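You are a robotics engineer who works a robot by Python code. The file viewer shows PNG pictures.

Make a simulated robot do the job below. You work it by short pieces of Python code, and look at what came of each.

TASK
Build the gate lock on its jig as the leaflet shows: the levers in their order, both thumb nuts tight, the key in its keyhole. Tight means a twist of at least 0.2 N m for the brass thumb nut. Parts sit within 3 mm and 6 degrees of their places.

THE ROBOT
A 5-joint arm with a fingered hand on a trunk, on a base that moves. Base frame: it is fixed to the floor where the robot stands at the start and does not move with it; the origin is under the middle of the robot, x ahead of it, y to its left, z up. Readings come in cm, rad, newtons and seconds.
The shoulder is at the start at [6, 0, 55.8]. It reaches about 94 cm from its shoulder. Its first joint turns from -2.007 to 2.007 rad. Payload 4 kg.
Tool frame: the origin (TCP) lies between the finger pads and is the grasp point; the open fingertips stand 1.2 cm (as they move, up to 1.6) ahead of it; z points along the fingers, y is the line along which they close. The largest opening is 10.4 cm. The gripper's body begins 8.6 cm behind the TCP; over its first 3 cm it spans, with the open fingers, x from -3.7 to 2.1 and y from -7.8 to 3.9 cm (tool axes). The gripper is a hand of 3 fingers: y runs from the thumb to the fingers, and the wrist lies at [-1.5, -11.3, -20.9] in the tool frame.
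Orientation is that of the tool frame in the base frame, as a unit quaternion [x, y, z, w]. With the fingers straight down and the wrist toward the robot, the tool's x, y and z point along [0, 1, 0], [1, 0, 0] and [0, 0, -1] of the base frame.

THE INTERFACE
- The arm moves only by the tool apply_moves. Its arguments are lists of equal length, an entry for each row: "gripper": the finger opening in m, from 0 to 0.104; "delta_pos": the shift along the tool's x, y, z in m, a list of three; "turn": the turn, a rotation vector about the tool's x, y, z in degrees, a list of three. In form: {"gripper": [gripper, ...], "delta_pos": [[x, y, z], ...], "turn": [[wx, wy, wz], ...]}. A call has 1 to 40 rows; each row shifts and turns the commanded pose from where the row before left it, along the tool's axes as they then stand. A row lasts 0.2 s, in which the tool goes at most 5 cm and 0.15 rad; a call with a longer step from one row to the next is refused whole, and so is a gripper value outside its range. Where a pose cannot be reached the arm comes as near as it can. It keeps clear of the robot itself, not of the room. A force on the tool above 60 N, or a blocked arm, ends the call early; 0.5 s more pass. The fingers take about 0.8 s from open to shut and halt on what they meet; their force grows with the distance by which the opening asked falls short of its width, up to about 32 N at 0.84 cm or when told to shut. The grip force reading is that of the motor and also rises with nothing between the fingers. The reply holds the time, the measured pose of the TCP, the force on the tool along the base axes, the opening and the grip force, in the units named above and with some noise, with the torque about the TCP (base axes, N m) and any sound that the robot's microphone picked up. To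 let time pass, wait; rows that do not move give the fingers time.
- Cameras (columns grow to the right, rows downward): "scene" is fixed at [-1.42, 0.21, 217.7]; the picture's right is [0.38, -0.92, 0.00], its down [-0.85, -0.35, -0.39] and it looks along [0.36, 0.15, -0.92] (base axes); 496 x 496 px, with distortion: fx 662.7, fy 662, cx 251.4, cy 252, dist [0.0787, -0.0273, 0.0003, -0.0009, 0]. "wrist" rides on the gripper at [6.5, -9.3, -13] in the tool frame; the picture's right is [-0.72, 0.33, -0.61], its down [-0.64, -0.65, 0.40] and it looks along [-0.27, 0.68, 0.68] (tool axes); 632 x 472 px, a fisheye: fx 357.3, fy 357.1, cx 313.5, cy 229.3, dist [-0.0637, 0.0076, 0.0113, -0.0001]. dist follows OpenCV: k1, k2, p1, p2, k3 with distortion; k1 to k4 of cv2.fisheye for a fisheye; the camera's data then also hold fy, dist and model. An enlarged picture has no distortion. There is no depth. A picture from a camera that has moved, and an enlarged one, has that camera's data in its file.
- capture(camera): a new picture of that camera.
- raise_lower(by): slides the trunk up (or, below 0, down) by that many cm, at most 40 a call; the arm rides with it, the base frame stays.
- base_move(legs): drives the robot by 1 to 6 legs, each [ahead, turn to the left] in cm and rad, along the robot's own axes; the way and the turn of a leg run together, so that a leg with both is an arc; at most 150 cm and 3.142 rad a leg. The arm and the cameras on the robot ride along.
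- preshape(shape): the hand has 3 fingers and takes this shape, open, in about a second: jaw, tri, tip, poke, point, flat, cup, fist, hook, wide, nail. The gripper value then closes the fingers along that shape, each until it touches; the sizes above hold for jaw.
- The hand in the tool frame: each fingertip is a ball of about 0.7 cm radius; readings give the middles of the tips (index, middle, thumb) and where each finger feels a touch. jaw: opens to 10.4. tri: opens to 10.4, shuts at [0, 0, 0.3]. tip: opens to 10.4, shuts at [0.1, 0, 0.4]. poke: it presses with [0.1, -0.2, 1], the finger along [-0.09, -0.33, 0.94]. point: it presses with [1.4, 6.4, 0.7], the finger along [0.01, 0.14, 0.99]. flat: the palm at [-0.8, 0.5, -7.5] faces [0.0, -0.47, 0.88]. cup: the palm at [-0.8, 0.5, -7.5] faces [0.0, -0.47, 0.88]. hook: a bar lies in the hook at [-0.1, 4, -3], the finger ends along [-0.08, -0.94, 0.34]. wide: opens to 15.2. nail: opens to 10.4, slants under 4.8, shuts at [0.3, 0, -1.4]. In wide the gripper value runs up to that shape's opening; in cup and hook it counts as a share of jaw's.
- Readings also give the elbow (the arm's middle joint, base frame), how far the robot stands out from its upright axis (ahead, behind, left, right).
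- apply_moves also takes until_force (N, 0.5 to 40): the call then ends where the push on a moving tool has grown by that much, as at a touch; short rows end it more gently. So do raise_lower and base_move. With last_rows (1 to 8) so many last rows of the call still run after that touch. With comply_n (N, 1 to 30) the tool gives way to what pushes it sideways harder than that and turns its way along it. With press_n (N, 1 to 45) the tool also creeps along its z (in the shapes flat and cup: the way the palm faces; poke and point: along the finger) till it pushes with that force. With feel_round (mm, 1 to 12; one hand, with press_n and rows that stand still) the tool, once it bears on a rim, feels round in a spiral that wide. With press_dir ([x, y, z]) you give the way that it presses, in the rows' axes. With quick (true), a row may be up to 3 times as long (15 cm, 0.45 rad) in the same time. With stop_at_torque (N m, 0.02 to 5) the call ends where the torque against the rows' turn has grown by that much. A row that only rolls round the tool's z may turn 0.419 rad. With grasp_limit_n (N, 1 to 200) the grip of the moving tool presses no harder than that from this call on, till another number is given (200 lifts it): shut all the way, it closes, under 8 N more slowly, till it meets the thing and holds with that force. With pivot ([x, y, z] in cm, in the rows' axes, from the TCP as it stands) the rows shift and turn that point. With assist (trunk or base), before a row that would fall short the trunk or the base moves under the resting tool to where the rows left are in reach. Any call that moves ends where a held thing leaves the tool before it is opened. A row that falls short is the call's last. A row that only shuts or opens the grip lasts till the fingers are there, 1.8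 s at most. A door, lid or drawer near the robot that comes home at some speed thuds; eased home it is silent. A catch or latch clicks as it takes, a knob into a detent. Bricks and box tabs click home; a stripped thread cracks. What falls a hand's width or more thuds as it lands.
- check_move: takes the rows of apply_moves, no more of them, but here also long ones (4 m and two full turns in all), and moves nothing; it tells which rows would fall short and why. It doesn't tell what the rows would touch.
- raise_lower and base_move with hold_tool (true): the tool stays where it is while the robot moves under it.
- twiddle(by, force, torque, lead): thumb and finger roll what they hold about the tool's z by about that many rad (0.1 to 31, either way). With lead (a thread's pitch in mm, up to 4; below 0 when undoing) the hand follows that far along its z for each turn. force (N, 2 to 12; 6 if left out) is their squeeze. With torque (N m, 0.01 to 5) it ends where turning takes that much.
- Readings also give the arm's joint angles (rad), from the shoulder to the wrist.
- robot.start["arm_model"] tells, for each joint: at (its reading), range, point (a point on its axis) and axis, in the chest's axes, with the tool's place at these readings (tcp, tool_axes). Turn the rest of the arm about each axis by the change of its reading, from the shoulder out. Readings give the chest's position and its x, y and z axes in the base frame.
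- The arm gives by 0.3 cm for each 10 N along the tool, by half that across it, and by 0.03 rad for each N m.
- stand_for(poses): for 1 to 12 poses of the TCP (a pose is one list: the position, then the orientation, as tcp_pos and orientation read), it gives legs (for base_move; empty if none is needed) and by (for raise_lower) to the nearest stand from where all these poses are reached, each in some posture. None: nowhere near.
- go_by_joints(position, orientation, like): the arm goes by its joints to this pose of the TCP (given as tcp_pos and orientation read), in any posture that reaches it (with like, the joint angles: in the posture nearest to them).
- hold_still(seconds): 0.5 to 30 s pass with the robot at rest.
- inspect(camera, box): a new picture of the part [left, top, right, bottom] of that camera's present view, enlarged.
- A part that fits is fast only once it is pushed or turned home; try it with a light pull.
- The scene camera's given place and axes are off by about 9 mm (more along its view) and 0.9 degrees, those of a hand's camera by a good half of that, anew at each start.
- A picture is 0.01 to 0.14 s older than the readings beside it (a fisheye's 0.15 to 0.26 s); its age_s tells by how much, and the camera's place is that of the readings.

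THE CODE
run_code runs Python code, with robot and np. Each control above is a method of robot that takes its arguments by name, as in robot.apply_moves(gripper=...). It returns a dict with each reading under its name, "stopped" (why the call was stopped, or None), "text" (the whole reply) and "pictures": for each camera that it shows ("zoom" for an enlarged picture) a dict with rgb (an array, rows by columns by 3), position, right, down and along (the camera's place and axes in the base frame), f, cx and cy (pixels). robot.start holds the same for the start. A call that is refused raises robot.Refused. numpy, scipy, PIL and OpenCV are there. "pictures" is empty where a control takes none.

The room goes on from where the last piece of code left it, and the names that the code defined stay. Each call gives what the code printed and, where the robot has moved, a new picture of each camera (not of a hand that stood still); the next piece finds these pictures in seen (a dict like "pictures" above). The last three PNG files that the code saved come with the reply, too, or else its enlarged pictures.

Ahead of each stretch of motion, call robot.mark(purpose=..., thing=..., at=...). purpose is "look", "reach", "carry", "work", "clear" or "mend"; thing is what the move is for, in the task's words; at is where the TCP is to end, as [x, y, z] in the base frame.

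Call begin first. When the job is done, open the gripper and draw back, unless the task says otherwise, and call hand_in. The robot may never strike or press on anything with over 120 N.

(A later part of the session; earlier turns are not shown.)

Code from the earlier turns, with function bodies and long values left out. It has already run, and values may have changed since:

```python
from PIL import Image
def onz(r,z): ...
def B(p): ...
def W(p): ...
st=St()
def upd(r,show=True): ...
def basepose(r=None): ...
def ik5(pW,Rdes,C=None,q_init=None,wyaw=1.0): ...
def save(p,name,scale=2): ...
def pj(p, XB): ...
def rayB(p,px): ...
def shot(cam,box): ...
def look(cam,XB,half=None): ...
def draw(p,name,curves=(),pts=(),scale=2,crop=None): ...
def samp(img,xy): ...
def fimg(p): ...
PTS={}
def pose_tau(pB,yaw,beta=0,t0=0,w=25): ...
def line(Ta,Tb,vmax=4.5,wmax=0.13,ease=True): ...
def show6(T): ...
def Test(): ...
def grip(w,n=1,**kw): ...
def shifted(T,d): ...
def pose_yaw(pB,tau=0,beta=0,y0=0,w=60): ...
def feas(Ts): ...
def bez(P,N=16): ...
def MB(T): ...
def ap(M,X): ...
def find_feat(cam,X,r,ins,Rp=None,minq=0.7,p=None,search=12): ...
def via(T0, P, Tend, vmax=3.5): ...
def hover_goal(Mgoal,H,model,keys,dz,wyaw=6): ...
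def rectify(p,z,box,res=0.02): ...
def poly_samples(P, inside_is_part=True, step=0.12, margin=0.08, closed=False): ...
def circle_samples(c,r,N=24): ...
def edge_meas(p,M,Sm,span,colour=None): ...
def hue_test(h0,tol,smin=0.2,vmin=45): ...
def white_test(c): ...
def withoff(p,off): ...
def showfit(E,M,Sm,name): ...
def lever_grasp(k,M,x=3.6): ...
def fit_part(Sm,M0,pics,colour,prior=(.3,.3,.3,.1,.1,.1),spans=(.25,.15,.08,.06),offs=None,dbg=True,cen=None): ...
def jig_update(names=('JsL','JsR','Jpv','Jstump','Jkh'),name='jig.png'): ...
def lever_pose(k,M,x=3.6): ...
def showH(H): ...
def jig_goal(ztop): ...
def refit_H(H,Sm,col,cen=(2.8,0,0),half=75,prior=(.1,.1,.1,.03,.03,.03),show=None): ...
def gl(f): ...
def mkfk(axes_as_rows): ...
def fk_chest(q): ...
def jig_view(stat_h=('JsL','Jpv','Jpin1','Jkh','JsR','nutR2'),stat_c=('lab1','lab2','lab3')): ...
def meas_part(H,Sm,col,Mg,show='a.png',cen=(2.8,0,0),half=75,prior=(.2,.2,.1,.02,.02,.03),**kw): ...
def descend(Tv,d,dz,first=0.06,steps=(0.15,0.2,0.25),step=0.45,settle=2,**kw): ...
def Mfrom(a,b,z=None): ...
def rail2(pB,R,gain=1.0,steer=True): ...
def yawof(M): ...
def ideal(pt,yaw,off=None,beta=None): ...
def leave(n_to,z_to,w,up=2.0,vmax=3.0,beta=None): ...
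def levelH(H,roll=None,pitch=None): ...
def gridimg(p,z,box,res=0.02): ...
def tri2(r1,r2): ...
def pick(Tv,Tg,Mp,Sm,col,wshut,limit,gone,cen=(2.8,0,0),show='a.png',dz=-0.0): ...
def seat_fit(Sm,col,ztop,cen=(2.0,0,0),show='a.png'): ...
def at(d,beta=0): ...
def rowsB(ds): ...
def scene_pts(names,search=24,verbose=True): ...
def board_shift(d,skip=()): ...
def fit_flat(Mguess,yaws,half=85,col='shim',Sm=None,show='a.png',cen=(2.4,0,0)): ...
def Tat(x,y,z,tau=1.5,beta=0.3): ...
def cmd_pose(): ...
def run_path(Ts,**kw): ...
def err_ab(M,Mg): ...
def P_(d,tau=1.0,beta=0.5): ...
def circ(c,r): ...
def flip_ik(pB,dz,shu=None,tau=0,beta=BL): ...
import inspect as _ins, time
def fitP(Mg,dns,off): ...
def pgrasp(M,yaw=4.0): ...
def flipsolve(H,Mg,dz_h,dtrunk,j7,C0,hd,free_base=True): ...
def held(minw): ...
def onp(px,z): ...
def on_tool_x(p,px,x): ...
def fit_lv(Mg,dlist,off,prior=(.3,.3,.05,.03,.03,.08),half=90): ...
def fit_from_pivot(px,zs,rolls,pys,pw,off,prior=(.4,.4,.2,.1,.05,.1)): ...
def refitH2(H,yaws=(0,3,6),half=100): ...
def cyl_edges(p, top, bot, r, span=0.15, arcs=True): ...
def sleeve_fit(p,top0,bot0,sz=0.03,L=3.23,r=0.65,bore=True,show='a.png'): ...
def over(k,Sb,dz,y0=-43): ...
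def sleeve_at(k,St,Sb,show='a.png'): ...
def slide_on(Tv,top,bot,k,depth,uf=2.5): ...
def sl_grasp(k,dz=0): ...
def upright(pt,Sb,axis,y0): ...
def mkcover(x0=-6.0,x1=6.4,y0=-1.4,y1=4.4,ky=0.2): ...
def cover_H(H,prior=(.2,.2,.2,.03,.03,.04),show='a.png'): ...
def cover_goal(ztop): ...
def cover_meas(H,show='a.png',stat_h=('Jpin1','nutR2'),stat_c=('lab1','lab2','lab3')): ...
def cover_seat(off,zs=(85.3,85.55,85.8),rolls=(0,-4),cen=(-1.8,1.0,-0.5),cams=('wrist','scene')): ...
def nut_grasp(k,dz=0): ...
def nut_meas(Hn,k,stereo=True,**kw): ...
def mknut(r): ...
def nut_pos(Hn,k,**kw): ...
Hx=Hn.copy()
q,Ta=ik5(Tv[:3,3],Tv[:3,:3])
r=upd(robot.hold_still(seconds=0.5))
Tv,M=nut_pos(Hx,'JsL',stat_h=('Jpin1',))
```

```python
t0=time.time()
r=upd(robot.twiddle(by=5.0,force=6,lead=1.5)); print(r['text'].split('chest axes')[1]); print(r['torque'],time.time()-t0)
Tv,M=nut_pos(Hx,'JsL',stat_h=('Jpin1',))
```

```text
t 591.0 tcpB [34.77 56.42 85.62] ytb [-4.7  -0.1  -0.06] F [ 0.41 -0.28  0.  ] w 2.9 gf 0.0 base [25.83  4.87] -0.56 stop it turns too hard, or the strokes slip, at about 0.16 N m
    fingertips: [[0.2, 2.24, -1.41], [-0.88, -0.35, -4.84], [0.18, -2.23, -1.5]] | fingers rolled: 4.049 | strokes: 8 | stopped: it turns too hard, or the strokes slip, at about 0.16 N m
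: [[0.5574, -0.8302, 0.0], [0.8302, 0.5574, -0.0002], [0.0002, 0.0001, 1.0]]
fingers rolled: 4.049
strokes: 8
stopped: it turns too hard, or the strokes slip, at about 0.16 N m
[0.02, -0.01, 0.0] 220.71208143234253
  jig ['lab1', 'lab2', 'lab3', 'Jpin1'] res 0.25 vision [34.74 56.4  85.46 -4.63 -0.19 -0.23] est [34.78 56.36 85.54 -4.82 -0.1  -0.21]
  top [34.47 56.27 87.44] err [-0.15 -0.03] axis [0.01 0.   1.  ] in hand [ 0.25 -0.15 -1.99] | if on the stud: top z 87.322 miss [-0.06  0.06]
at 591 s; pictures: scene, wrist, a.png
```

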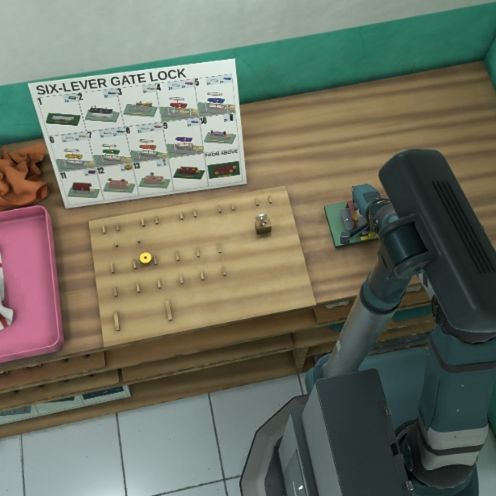

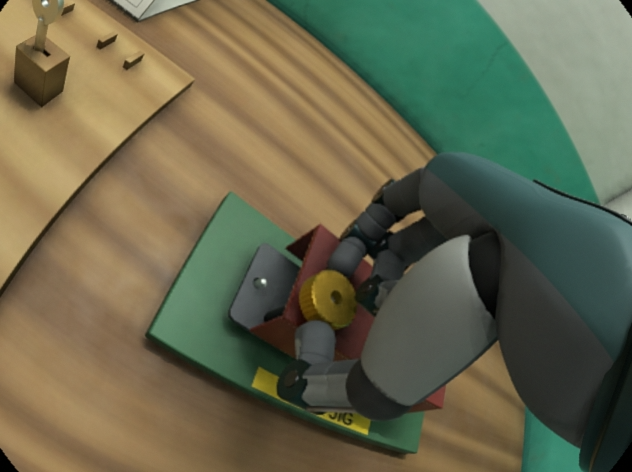

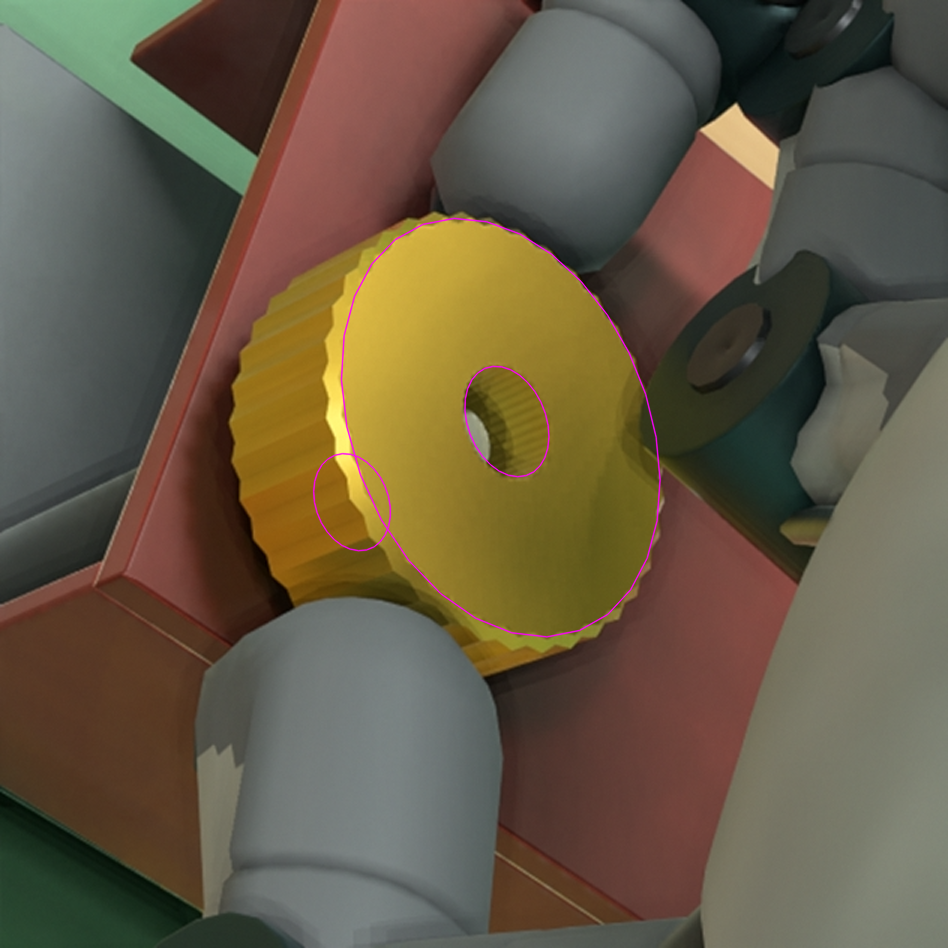

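```python
t0=time.time()
r=upd(robot.twiddle(by=2.0,force=12,torque=0.27,lead=1.5)); print(r['text'].split('chest axes')[1]); print(r['torque'],time.time()-t0)
Tv,M=nut_pos(Hx,'JsL',stat_h=('Jpin1',))
```

```text
t 627.8 tcpB [34.23 56.4  85.62] ytb [-2.33 -1.48 -0.16] F [-0.37 -1.08 -0.7 ] w 4.3 gf 0.1 base [25.83  4.88] -0.57 stop it turns too hard, or the strokes slip, at about 0.07 N m
    fingertips: [[0.1, 2.85, -1.44], [-0.72, -0.43, -4.78], [0.14, -3.08, -1.59]] | fingers rolled: 1.082 | strokes: 2 | stopped: it turns too hard, or the strokes slip, at about 0.07 N m
: [[0.5573, -0.8303, 0.0001], [0.8303, 0.5573, -0.0003], [0.0002, 0.0003, 1.0]]
fingers rolled: 1.082
strokes: 2
stopped: it turns too hard, or the strokes slip, at about 0.07 N m
[-0.03, -0.01, -0.03] 322.37680983543396
  jig ['lab1', 'lab2', 'Jpin1'] res 1.13 vision [34.44 56.33 85.51 -3.26 -0.57 -0.53] est [34.34 56.36 85.61 -2.36 -1.46 -0.13]
  top [34.54 56.14 87.5 ] err [-0.08 -0.16] axis [0.01 0.   1.  ] in hand [-0.13 -0.16 -1.99] | if on the stud: top z 87.343 miss [ 0.04 -0.04]
at 628 s; pictures: scene, wrist, a.png
```

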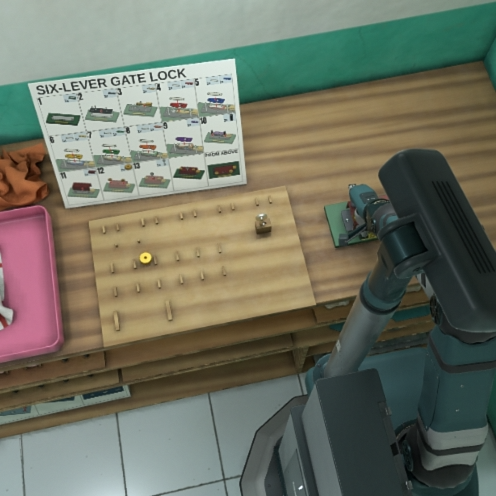

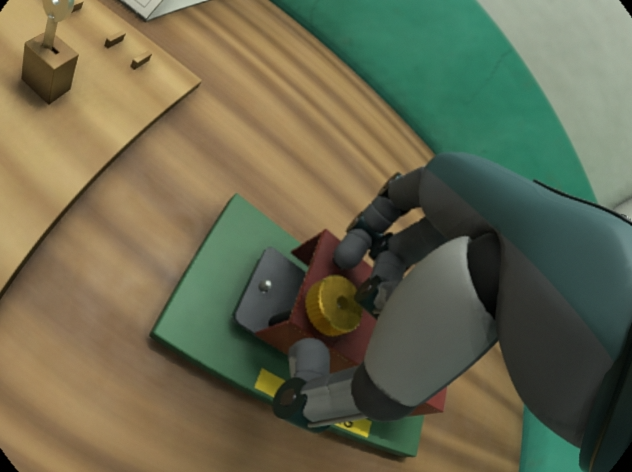

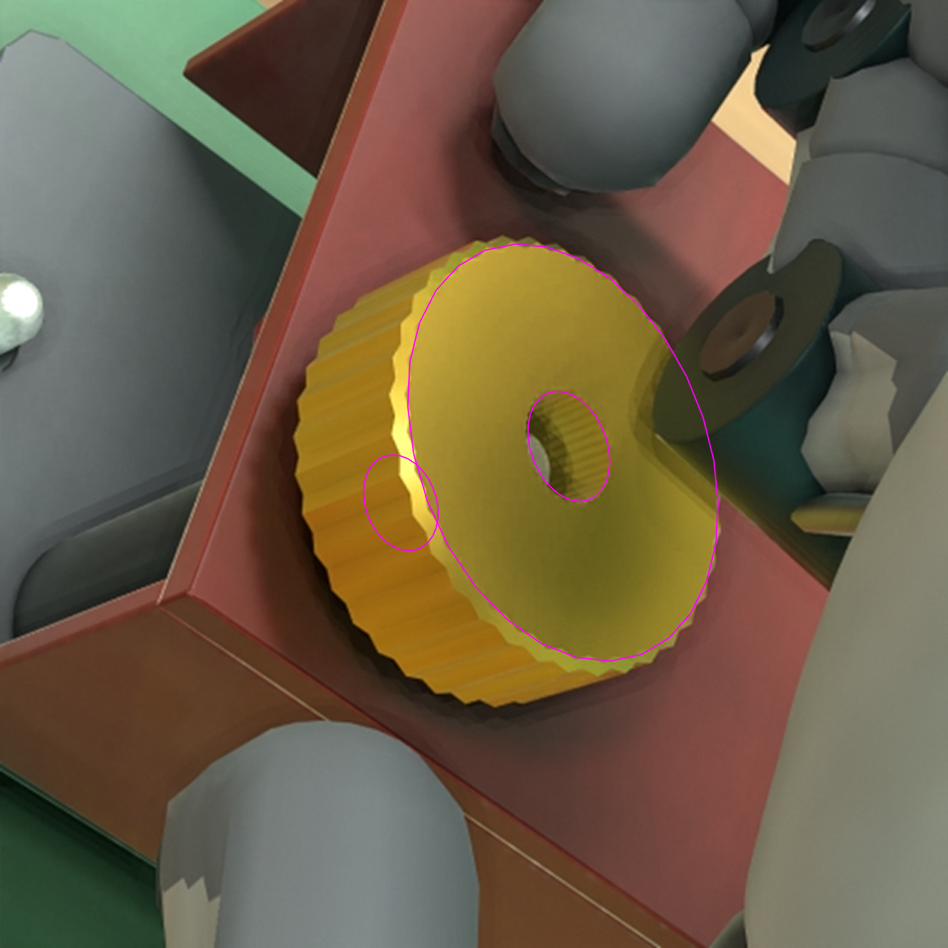

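```python
r=upd(robot.hold_still(seconds=0.5))
Hx[:2,3]=[-0.2,-0.16]; Hx[2,3]=-1.85
Tv,M=nut_pos(Hx,'JsL',stat_h=('Jpin1',))
NP2=np.array([0.2,-0.17,-1.45])
axL=np.array([34.56,56.35,86.87])
def turnpose(ax,yaw,beta=0): 
    T=pose_tau(ax,yaw,beta,0,w=35)
    for i in range(3): T=pose_tau(ax-B(T[:3,:3]@NP2),yaw,beta,0,w=35)
    return T
for yw in (12,8,0,-4.7,-10,-18,-24):
    T=turnpose(axL,yw); q,_=ik5(T[:3,3],T[:3,:3]); print(yw,show6(T),q.round(2),np.degrees(np.arctan2(-MB(T)[0,1],MB(T)[1,1])).round(1),MB(T)[2,1].round(3))
for k in ('lab1','lab2','lab3'): print(k,PTS[k])
ps=shot('scene',[315,175,398,258]); draw(ps,'s.png',pts=[pj(ps,PTS[k]) for k in ('lab1','lab2','lab3','Jpin1')],scale=2);
```

```text
t 628.3 tcpB [34.22 56.38 85.62] ytb [-2.33 -1.54 -0.06] F [ 0.37  0.36 -0.6 ] w 4.3 gf 0.1 base [25.83  4.87] -0.57 stop None
    mean force: [-0.04, -0.14, 0.36] | fingertips: [[0.1, 2.85, -1.44], [-0.72, -0.43, -4.78], [0.14, -3.08, -1.59]]
  jig ['lab1', 'lab2', 'lab3'] res 0.25 vision [34.32 56.41 85.49 -2.22 -1.41 -0.15] est [34.34 56.35 85.61 -2.36 -1.45 -0.13]
  top [34.64 56.29 87.35] err [ 0.03 -0.01] axis [-0.   -0.01  1.  ] in hand [-0.38 -0.1  -1.85] | if on the stud: top z 87.359 miss [ 0.02 -0.02]
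12 [ 35.02  56.62  85.5   12.   -12.29   0.  ] [-1.52  0.37  0.    2.12  0.   -0.02 -0.35] 12.0 0.0
8 [34.96 56.58 85.47  8.   -9.26  0.  ] [-1.51  0.37  0.    2.11  0.   -0.   -0.26] 8.0 0.0
0 [34.85 56.52 85.43  0.   -3.49  0.  ] [-1.5   0.37  0.    2.11  0.    0.01 -0.1 ] 0.0 0.0
-4.7 [34.78 56.5  85.42 -4.7  -0.17  0.  ] [-1.49  0.37  0.    2.11  0.    0.01 -0.  ] -4.7 0.0
-10 [ 34.7   56.5   85.41 -10.     3.59   0.  ] [-1.49  0.37  0.    2.12  0.    0.    0.1 ] -10.0 0.0
-18 [ 34.57  56.52  85.41 -18.     9.46   0.  ] [-1.48  0.36  0.    2.14  0.   -0.03  0.27] -18.0 0.0
-24 [ 34.48  56.57  85.42 -24.    14.18   0.  ] [-1.48  0.36  0.    2.17  0.   -0.07  0.4 ] -24.0 0.0
lab1 [35.14 54.1  81.22]
lab2 [35.14 52.89 81.22]
lab3 [44.17 52.93 81.22]
at 628 s; pictures: scene, wrist, a.png, s.png
```

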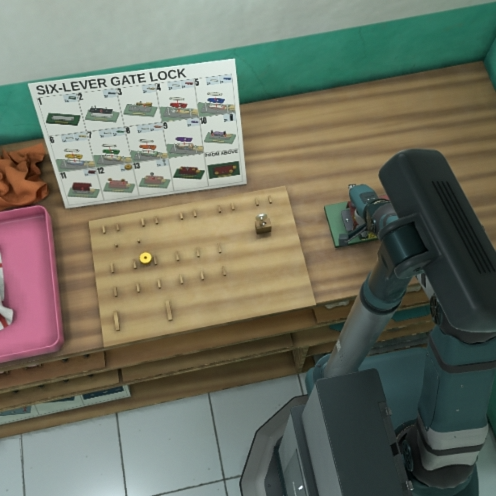

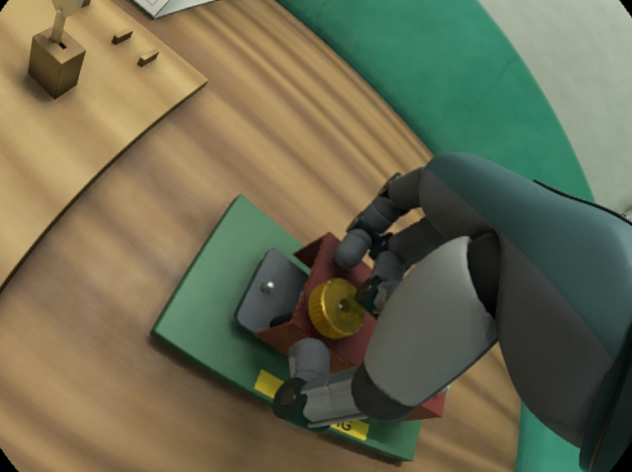

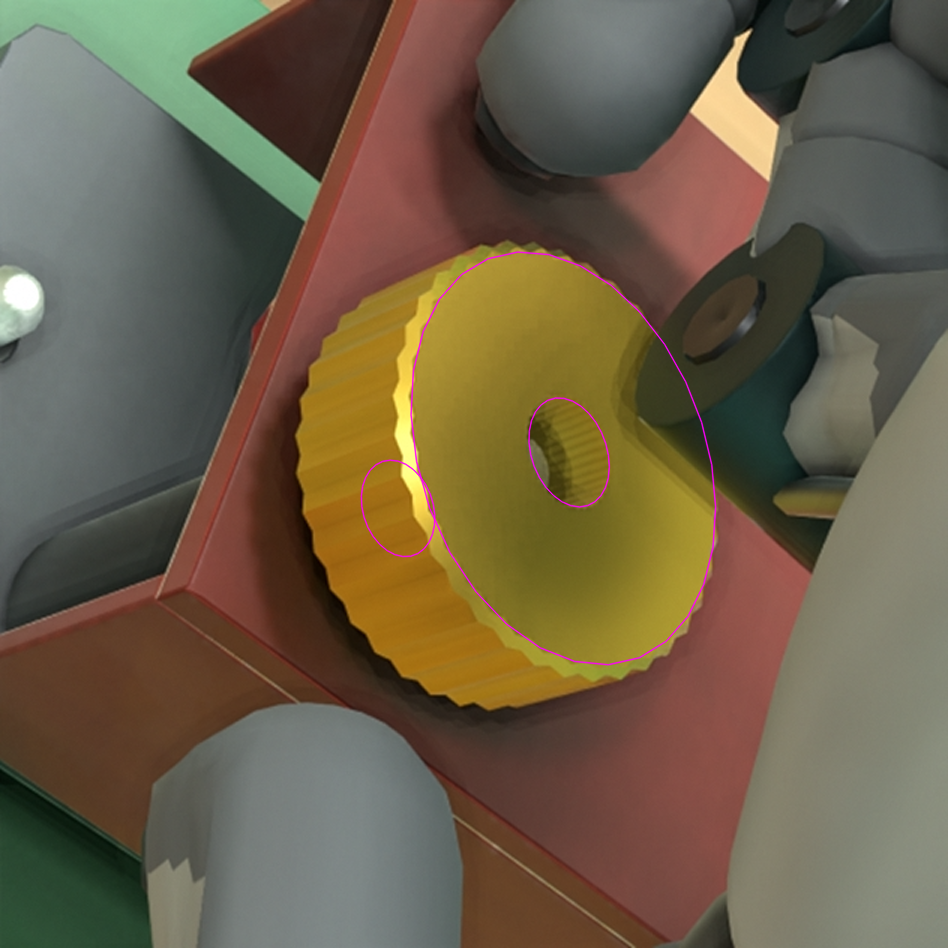

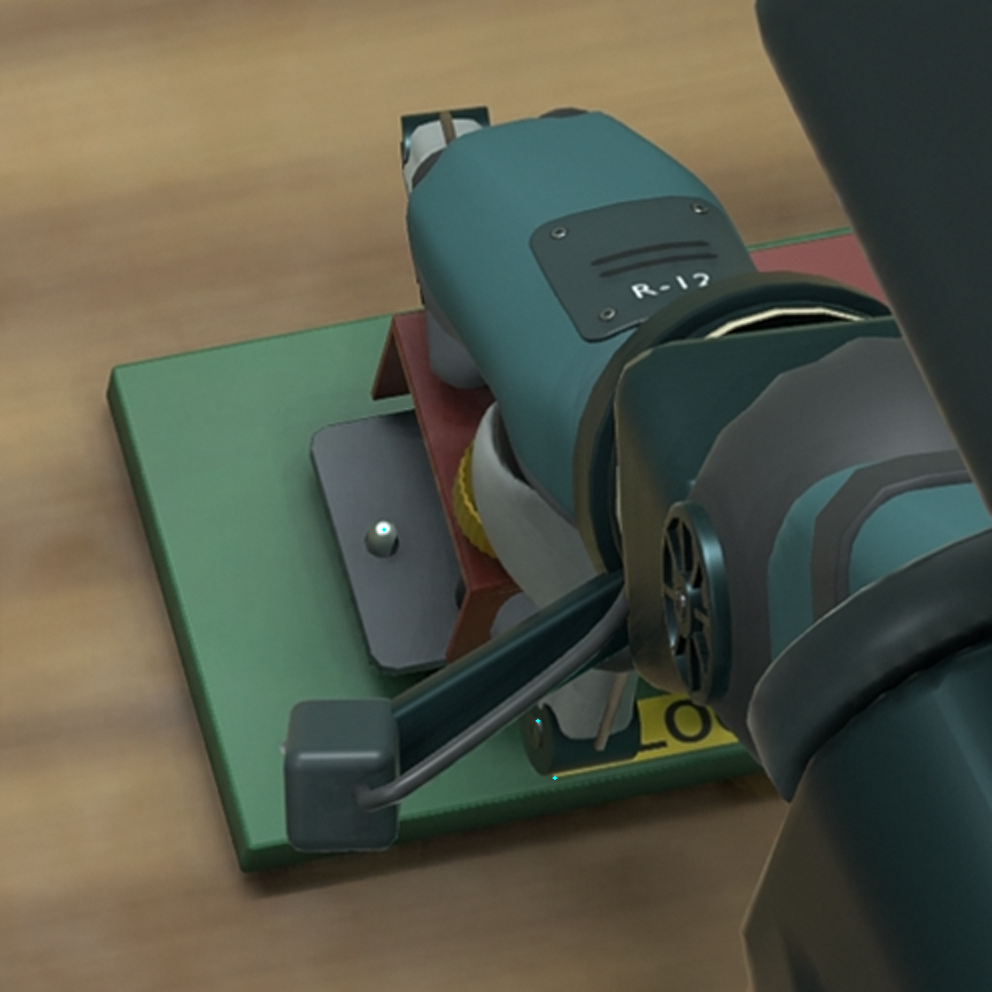

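```python
axL=np.array([34.62,56.30,86.85])
def nut_torque(r,ax):
    F=B(np.array(r.get('mean force',r['contact_force']))); Tq=B(np.array(r['torque'])); d=(B(np.array(r['tcp_pos']))-ax)/100
    return (Tq+np.cross(d,F)).round(3)
robot.mark(purpose='work',thing='first thumb nut',at=turnpose(axL,-12)[:3,3].tolist())
q,Ta=ik5(Tv[:3,3],Tv[:3,:3]); Ta[:3,3]=Tv[:3,3]; T0=turnpose(axL,8)
r=run_path(feas(line(Ta,T0,0.3,0.06,ease=False)),grip=0.034,settle=3)
Tv,off=jig_view(stat_h=('Jpin1',)); print('pinch point',ap(MB(Tv),NP2)-axL)
r=upd(robot.apply_moves(gripper=[0.0]*2,delta_pos=[[0,0,0]]*2,turn=[[0,0,0]]*2,grasp_limit_n=24)); st.grip=0.0
print('torque',nut_torque(r,axL))
NA=withoff(look('wrist',axL,60),jig_view(stat_h=('Jpin1',))[1]); save(NA,'a.png',1)
```

```text
t 629.7 tcpB [34.96 56.47 85.66] ytb [ 7.88 -9.19  0.08] F [-0.36  0.   -0.2 ] w 3.44 gf 0.1 base [25.83  4.87] -0.57 stop None
    mean force: [0.21, -0.01, -0.18] | fingertips: [[0.18, 2.38, -1.44], [-0.72, -0.43, -4.78], [0.11, -2.53, -1.44]] | joints allow a turn about the tool's z of: [0.0, 0.0]
  jig ['lab1', 'lab2', 'lab3', 'Jpin1'] res 0.69 vision [34.96 56.45 85.4   8.05 -9.25  0.06] est [34.96 56.42 85.56  7.98 -9.22  0.07]
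pinch point [-0.06 -0.07 -0.05]
t 631.2 tcpB [34.97 56.43 85.65] ytb [ 7.88 -9.19  0.08] F [ 1.39 -1.68 -0.1 ] w 1.83 gf 24.0 base [25.85  4.86] -0.58 stop None
    mean force: [0.26, -0.16, 0.12] | fingertips: [[0.3, 1.54, -1.36], [-0.78, -0.41, -5.26], [0.1, -1.78, -1.53]] | touch: [[0.13, 1.25, -1.44], -, [0.23, -1.42, -1.46]] | joints allow a turn about the tool's z of: [0.0, 0.0]
torque [0.05 0.06 0.04]
  jig ['lab1', 'lab2', 'lab3', 'Jpin1'] res 0.6 vision [34.98 56.43 85.33  8.01 -9.22  0.05] est [34.97 56.37 85.54  7.88 -9.15  0.05]
at 631 s; pictures: scene, wrist, a.png
```

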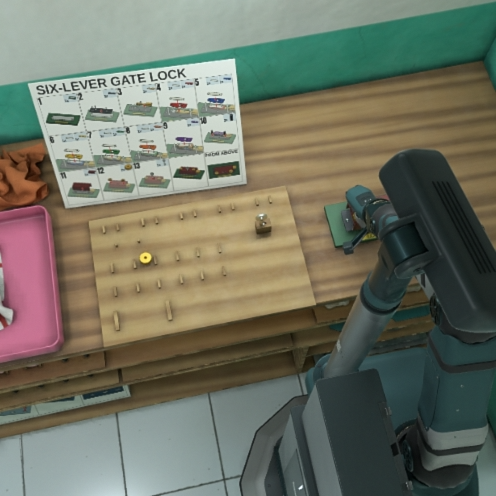

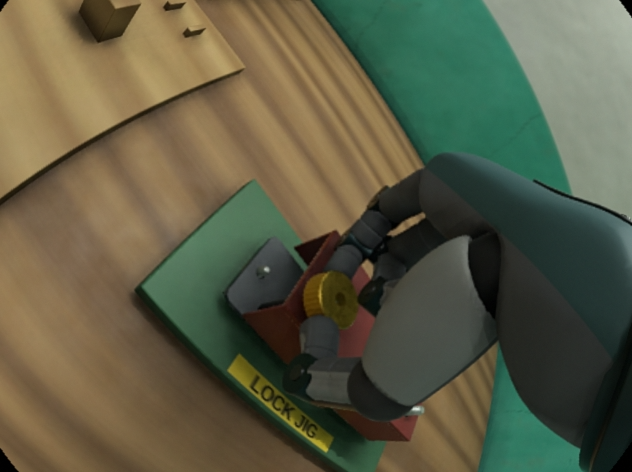

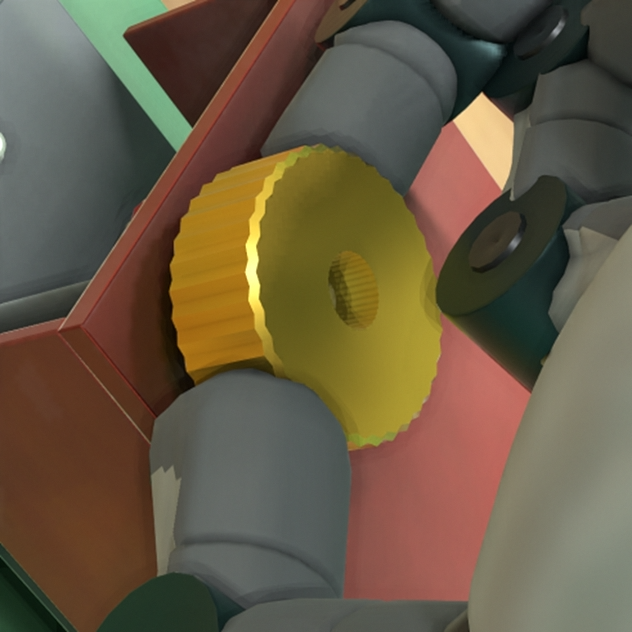

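```python
def knurl(p,ax,ztop=87.33):
    # angular phase of the knurl, from the brightness of its flank on the camera's side
    o=rayB(p,np.array([p['cx'],p['cy']]))[0]; a0=np.arctan2(o[1]-ax[1],o[0]-ax[0]); f=find_feat('wrist',np.r_[ax[:2],ztop],0.32,0,p=p,search=18,minq=0.4)
    c=onz(rayB(p,f[1]),ztop) if f else np.r_[ax[:2],ztop]
    a=a0+np.radians(np.linspace(-62,10,290)); L=0
    for dz in (0.25,0.4,0.55):
        P=c+np.c_[1.28*np.cos(a),1.28*np.sin(a),0*a-dz]; L=L+samp(fimg(p),pj(p,P)[None])[0].mean(1)
    L=(L-np.polyval(np.polyfit(a,L,4),a))*np.hanning(len(a)); Z={N:np.sum(L*np.exp(-1j*N*a)) for N in range(24,50)}; N=max(Z,key=lambda k:abs(Z[k]))
    return N,round(np.degrees(-np.angle(Z[36])/36),2),round(abs(Z[36]))
print(knurl(NA,axL))
def turn_nut(ax,y0,y1,stop,step=1.5):
    n_=int(np.ceil(abs(y1-y0)/step)); Ts=[turnpose(ax,y) for y in np.linspace(y0,y1,n_+1)]
    r=run_path(Ts,grip=0.0,settle=0,check=False,stop_at_torque=stop); T1=nut_torque(r,ax)
    r=upd(robot.hold_still(seconds=0.5),False); print('torque',T1,nut_torque(r,ax),'F',B(np.array(r['mean force'])),r['fingertips'],r.get('touch'))
    Tv,off=jig_view(stat_h=('Jpin1',)); p=withoff(look('wrist',ax,60),off); save(p,'a.png',1); print('knurl',knurl(p,ax)); return Tv
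Tv=turn_nut(axL,8,-8,0.24)
```

```text
(34, np.float64(-1.86), 477)
t 635.0 tcpB [34.63 56.4  85.6 ] ytb [-7.53  1.81 -0.1 ] F [-10.83  -1.3    0.2 ] w 1.73 gf 23.9 base [25.65  4.8 ] -0.56 stop None
    fingertips: [[0.3, 1.54, -1.36], [-0.82, -0.19, -5.99], [0.38, -1.8, -1.5]] | touch: [[0.13, 1.23, -1.35], -, [0.3, -1.28, -1.44]] | joints allow a turn about the tool's z of: [0.0, 0.0]
torque [-0.01 -0.03  0.21] [ 0.01 -0.    0.16] F [-11.11  -1.42  -0.27] [[0.3, 1.54, -1.36], [-0.82, -0.19, -5.99], [0.3, -1.72, -1.5]] [[0.17, 1.22, -1.45], None, [0.24, -1.29, -1.47]]
  jig ['lab1', 'lab2', 'lab3', 'Jpin1'] res 0.4 vision [34.63 56.43 85.33 -7.5   1.79 -0.29] est [34.56 56.4  85.49 -7.54  1.8  -0.19]
knurl (34, np.float64(-4.66), 779)
at 635 s; pictures: scene, wrist, a.png
```

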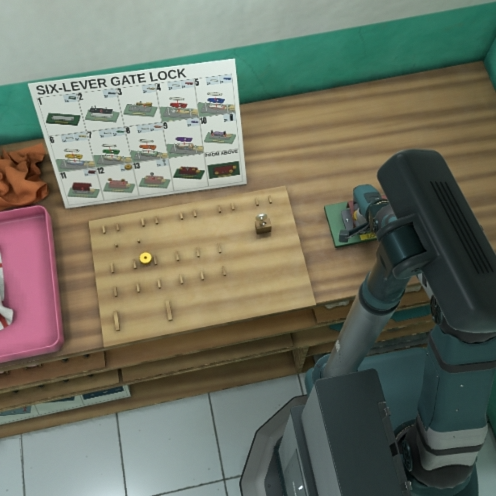

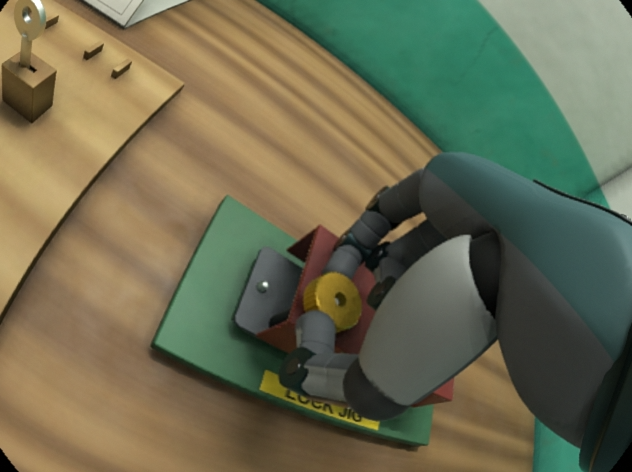

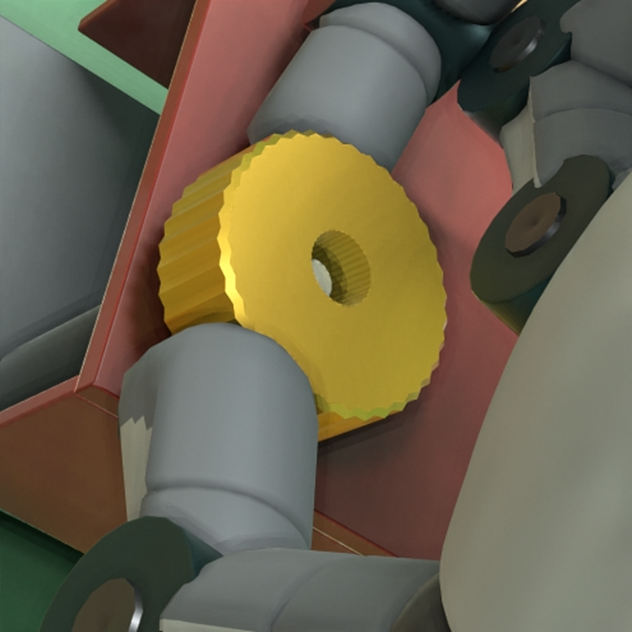

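```python
def knurl(p,ax,ztop=87.33,Ns=range(26,46),N0=None):
    o=rayB(p,np.array([p['cx'],p['cy']]))[0]; a0=np.arctan2(o[1]-ax[1],o[0]-ax[0]); f=find_feat('wrist',np.r_[ax[:2],ztop],0.32,0,p=p,search=18,minq=0.4)
    c=onz(rayB(p,f[1]),ztop) if f else np.r_[ax[:2],ztop]
    a=a0+np.radians(np.linspace(-95,215,900)); rr=np.linspace(1.17,1.30,9)
    P=c+np.stack([rr[None]*np.cos(a)[:,None],rr[None]*np.sin(a)[:,None],np.zeros((len(a),len(rr)))-0.02],-1)
    im=samp(fimg(p),pj(p,P.reshape(-1,3)).reshape(len(a),len(rr),2)); L=(im[...,1]-im[...,2]).mean(1)
    from scipy.ndimage import gaussian_filter1d as gf
    L=L-gf(L,15); m=(np.degrees(a-a0)>95); Z={N:np.sum((L*np.exp(-1j*N*a))[m]) for N in Ns}; N=max(Z,key=lambda k:abs(Z[k])); N1=N0 or N
    return N,round(float(np.degrees(-np.angle(Z[N1])/N1)),2),round(abs(Z[N1]))
NB=withoff(look('wrist',axL,60),jig_view(stat_h=('Jpin1',))[1]); print(knurl(NA,axL),knurl(NB,axL),knurl(NA,axL,N0=36),knurl(NB,axL,N0=36))
def turn_nut(ax,y0,y1,stop,step=1.5,d=(0,0,0)):
    n_=int(np.ceil(abs(y1-y0)/step)); Ts=[shifted(turnpose(ax,y),np.array(d)*min(1,i/3)) for i,y in enumerate(np.linspace(y0,y1,n_+1))]
    r=run_path(Ts,grip=0.0,settle=0,check=False,stop_at_torque=stop); T1=nut_torque(r,ax)
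    r=upd(robot.hold_still(seconds=0.5),False); print('torque',T1,nut_torque(r,ax),'F',B(np.array(r['mean force'])),r['fingertips'],r.get('touch'))
    Tv,off=jig_view(stat_h=('Jpin1',)); p=withoff(look('wrist',ax,60),off); save(p,'a.png',1); print('knurl',knurl(p,ax),knurl(p,ax,N0=36)); return Tv
Tv=turn_nut(axL,-8,-19,0.14,d=(-0.25,0,0))
```

```text
jig ['lab1', 'lab2', 'lab3', 'Jpin1'] res 0.4 vision [34.63 56.43 85.34 -7.5   1.79 -0.28] est [34.56 56.4  85.49 -7.54  1.8  -0.19]
(36, -0.93, 1056) (36, -3.56, 1178) (36, -0.93, 1056) (36, -3.56, 1178)
t 637.3 tcpB [34.07 56.39 85.56] ytb [-18.37  10.14  -0.12] F [-5.38  2.23  0.2 ] w 1.71 gf 23.7 base [25.92  4.93] -0.57 stop None
    fingertips: [[0.35, 1.62, -1.36], [-0.82, -0.19, -5.99], [0.07, -1.7, -1.54]] | touch: [[0.25, 1.15, -1.41], -, [-0.05, -1.2, -1.66]] | joints allow a turn about the tool's z of: [0.0, 0.0]
torque [ 0.04 -0.04  0.23] [ 0.05 -0.01  0.21] F [-5.22  2.33 -0.19] [[0.35, 1.62, -1.36], [-0.82, -0.19, -5.99], [0.07, -1.7, -1.54]] [[0.21, 1.26, -1.46], None, [0.04, -1.18, -1.66]]
  jig ['lab2', 'Jpin1'] res 0.11 vision [ 34.12  56.45  85.41 -18.39  10.08  -0.11] est [ 34.16  56.38  85.51 -18.56  10.15  -0.  ]
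knurl (36, -4.32, 892) (36, -4.32, 892)
at 638 s; pictures: scene, wrist, a.png
```

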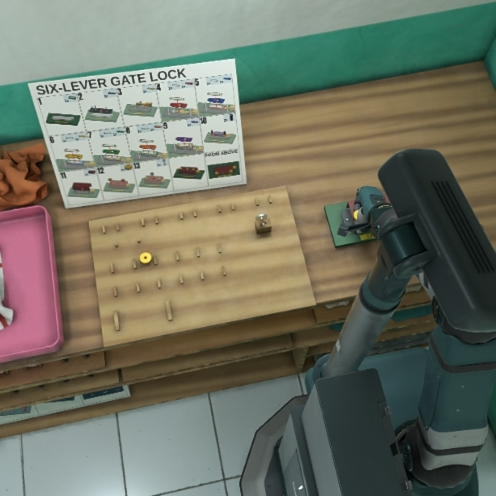

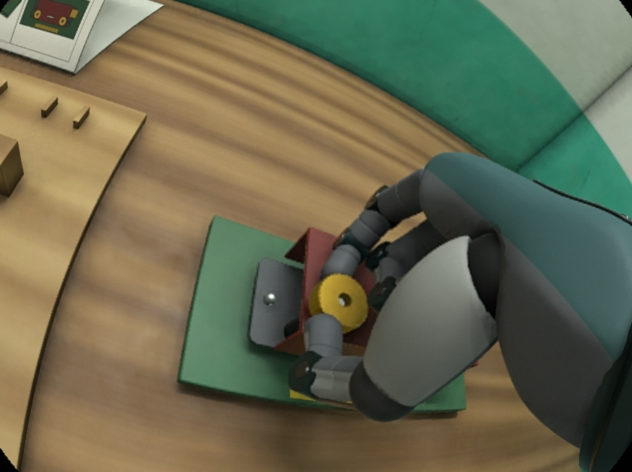

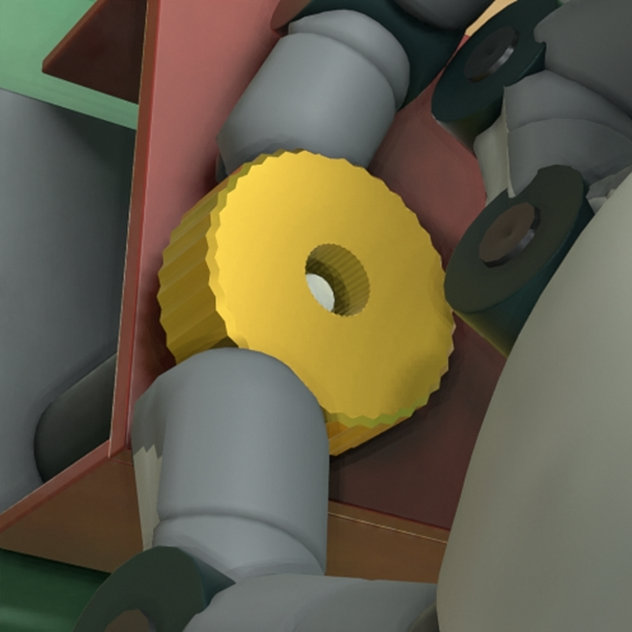

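```python
def regrip(Tv,ax,y0,y1):
    n_=int(np.ceil(abs(y1-y0)/4.5)); q,Ta=ik5(Tv[:3,3],Tv[:3,:3]); Ta[:3,3]=Tv[:3,3]
    e=Ta[:3,3]-turnpose(ax,y0)[:3,3]; Ts=[Ta,Ta]
    for i,y in enumerate(np.linspace(y0,y1,n_+1)[1:]):
        T=turnpose(ax,y); T[:3,3]+=e*(1-(i+1)/n_); Ts.append(T)
    r=run_path(Ts,grip=0.033,settle=2,check=False)
    r=upd(robot.apply_moves(gripper=[0.0]*2,delta_pos=[[0,0,0]]*2,turn=[[0,0,0]]*2,grasp_limit_n=24)); st.grip=0.0
    Tv,off=jig_view(stat_h=('Jpin1',)); p=withoff(look('wrist',ax,60),off); print('pinch point',ap(MB(Tv),NP2)-ax,'torque',nut_torque(r,ax),'knurl',knurl(p,ax,N0=36)); return Tv
Tv=regrip(Tv,axL,-18.4,7)
Tv=turn_nut(axL,7,-9,0.25,d=(-0.2,0,0))
```

```text
t 640.1 tcpB [35.34 56.44 85.67] ytb [ 6.98 -8.71  0.35] F [ 0.63 -0.31 -0.1 ] w 3.44 gf 0.1 base [25.97  4.91] -0.56 stop None
    mean force: [0.06, 0.18, 0.17] | fingertips: [[0.15, 2.44, -1.42], [-0.85, -0.29, -4.75], [0.07, -2.49, -1.54]] | joints allow a turn about the tool's z of: [0.0, 0.0]
t 641.8 tcpB [35.4  56.56 85.59] ytb [ 6.64 -8.72  0.06] F [3.28 0.18 1.3 ] w 1.73 gf 24.3 base [25.89  4.88] -0.6 stop None
    mean force: [0.93, -1.12, 0.38] | fingertips: [[0.74, 1.56, -1.4], [-0.87, -0.34, -5.5], [0.26, -1.84, -1.58]] | touch: [[0.83, 1.13, -1.39], -, [0.33, -1.34, -1.49]] | joints allow a turn about the tool's z of: [0.0, 0.0]
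  jig ['lab1', 'lab2', 'lab3', 'Jpin1'] res 0.36 vision [35.43 56.52 85.49  6.83 -8.6   0.21] est [35.42 56.49 85.64  6.71 -8.61  0.17]
pinch point [0.42 0.01 0.05] torque [ 0.04  0.01 -0.16] knurl (36, -1.54, 1071)
t 644.4 tcpB [34.71 56.21 85.63] ytb [-8.76  2.83  0.02] F [12.71 -4.1  -0.4 ] w 1.74 gf 23.3 base [25.94  4.81] -0.58 stop None
    fingertips: [[0.54, 1.67, -1.39], [-0.93, -0.14, -5.87], [0.03, -1.79, -1.53]] | touch: [[0.45, 1.27, -1.44], -, [0.17, -1.33, -1.61]] | joints allow a turn about the tool's z of: [0.0, 0.0]
torque [-0.    0.01  0.25] [ 0.01 -0.01  0.3 ] F [12.7  -3.26  0.25] [[0.54, 1.67, -1.39], [-0.93, -0.14, -5.87], [0.03, -1.79, -1.53]] [[0.48, 1.2, -1.36], None, [0.26, -1.34, -1.44]]
  jig ['lab1', 'lab2', 'Jpin1'] res 0.2 vision [34.74 56.38 85.42 -8.58  2.73  0.01] est [34.77 56.25 85.58 -8.77  2.79 -0.02]
knurl (36, -4.98, 1217) (36, -4.98, 1217)
at 645 s; pictures: scene, wrist, a.png
```

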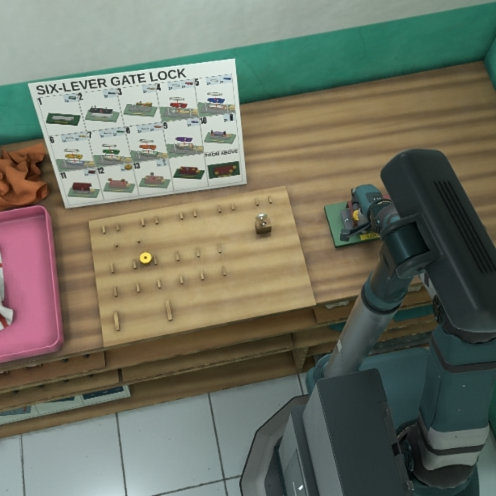

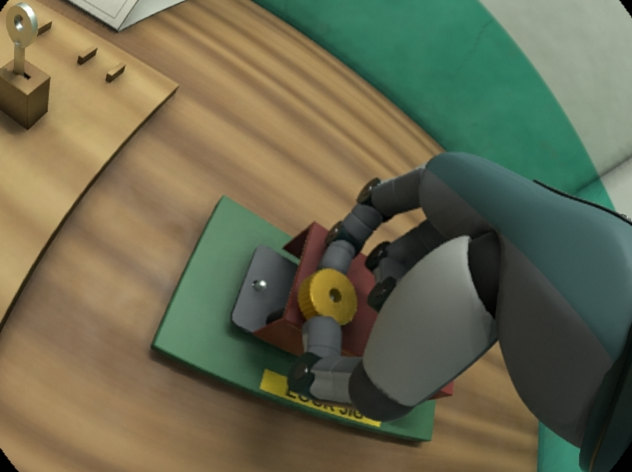

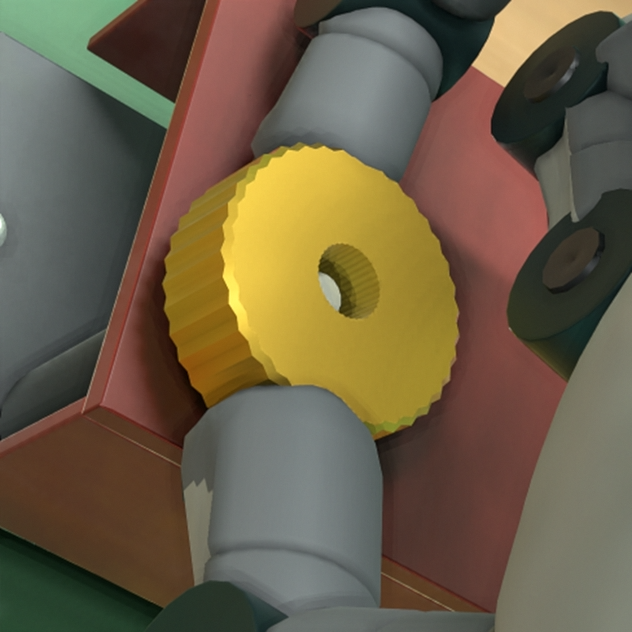

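```python
for i in range(4):
    r=upd(robot.hold_still(seconds=0.5),False); print(nut_torque(r,axL),r['torque'],B(np.array(r['mean force'])),r.get('touch'))
print([l['torque'][2] for l in st.log if l['grasp_force']<0.5][-15:])
```

```text
[-0.01  0.05  0.29] [0.18, 0.09, 0.28] [12.32 -2.95  0.27] [[0.51, 1.22, -1.39], None, [0.3, -1.27, -1.5]]
[ 0.01 -0.08  0.11] [-0.03, -0.04, 0.11] [ 2.14 -0.77  0.18] [[0.59, 1.1, -1.35], None, [0.8, -1.3, -1.53]]
[ 0.   -0.07  0.  ] [-0.19, -0.08, -0.03] [-11.11   3.48   0.06] [[0.41, 0.84, -1.45], None, [0.94, -1.27, -1.51]]
[-0.04 -0.09  0.04] [-0.31, -0.11, 0.01] [-19.7    4.15   0.45] [[0.26, 1.02, -1.41], None, [0.8, -1.31, -1.59]]
[0.03, 0.0, -0.02, 0.01, 0.01, 0.0, 0.0, 0.02, 0.01, -0.01, 0.0, -0.03, -0.01, -0.02, 0.0]
at 647 s; pictures: scene, wrist
```

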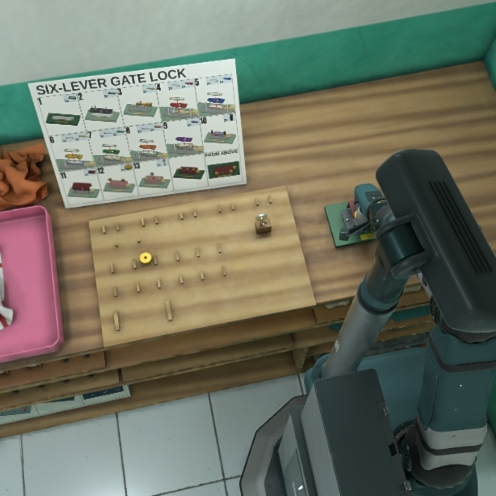

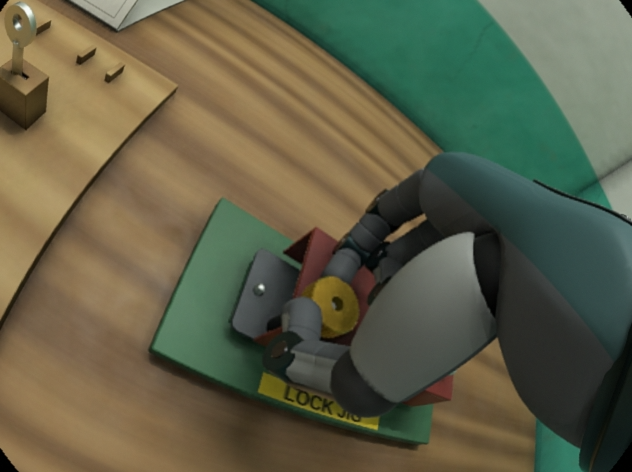

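```python
r=grip(0.037,2)
Tv,off=jig_view(stat_h=('Jpin1',)); p_=withoff(look('wrist',axL,60),off); print('knurl',knurl(p_,axL,N0=36)); save(p_,'b.png',1)
b=basepose(); s=-9.0-b[0]
Ta=Test(); p=B(Ta[:3,3])
Te=pose_yaw(np.array([PTS['nutL'][0]+0.15-s,57.8,89.3]),tau=0,beta=0,y0=8); print(show6(Te))
robot.mark(purpose='clear',thing='first thumb nut',at=W(p+[0,0,3]).tolist())
Ts=via(Ta,[p+[0,0,2.4]],Te,vmax=2.5)
robot.mark(purpose='reach',thing='second thumb nut',at=W(PTS['nutL']+[0,0,-2]).tolist())
r=run_path(Ts,grip=0.037)
r=upd(robot.base_move(legs=[[float(s),0.0]]))
ps=shot('scene',[335,173,418,256]); save(ps,'s.png',2)
print(scene_pts(['JsR','Jpin1']))
```

```text
t 648.7 tcpB [34.85 56.43 85.63] ytb [-8.45  2.51  0.08] F [-0.19  0.25  0.7 ] w 3.97 gf 0.1 base [25.78  4.85] -0.58 stop None
    mean force: [-4.0, 6.5, 0.58] | fingertips: [[0.11, 2.56, -1.39], [-0.83, -0.3, -4.79], [0.13, -2.77, -1.48]] | joints allow a turn about the tool's z of: [0.0, 0.0]
  jig ['lab1', 'lab2', 'lab3', 'Jpin1'] res 0.58 vision [34.77 56.59 85.52 -8.69  2.5  -0.16] est [34.89 56.46 85.6  -8.58  2.42 -0.04]
knurl (36, 4.7, 1020)
[22.03 57.8  89.3   8.81 -0.    0.  ]
t 652.0 tcpB [21.89 57.62 89.35] ytb [8.89 0.01 0.26] F [ 0.08 -0.06  0.  ] w 3.92 gf 0.1 base [25.78  4.85] -0.57 stop None
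    fingertips: [[0.11, 2.56, -1.39], [-0.93, -0.3, -4.67], [0.13, -2.77, -1.48]] | joints allow a turn about the tool's z of: [0.0, 0.0]
t 654.3 tcpB [-12.12  57.97  89.41] ytb [ 8.89 -0.09  0.21] F [-0.39  0.14 -0.2 ] w 3.92 gf 0.0 base [-8.22  5.27] -0.64 stop None
    fingertips: [[0.11, 2.56, -1.39], [-0.93, -0.3, -4.67], [0.13, -2.77, -1.48]]
   JsR (array([44.47, 56.37, 86.93]), array([ 0.25, -0.04]))
   Jpin1 (array([33.08, 57.78, 82.87]), array([ 0.18, -0.06]))
{'JsR': array([44.47, 56.37, 86.93]), 'Jpin1': array([33.08, 57.78, 82.87])}
at 654 s; pictures: scene, wrist, b.png, s.png
```

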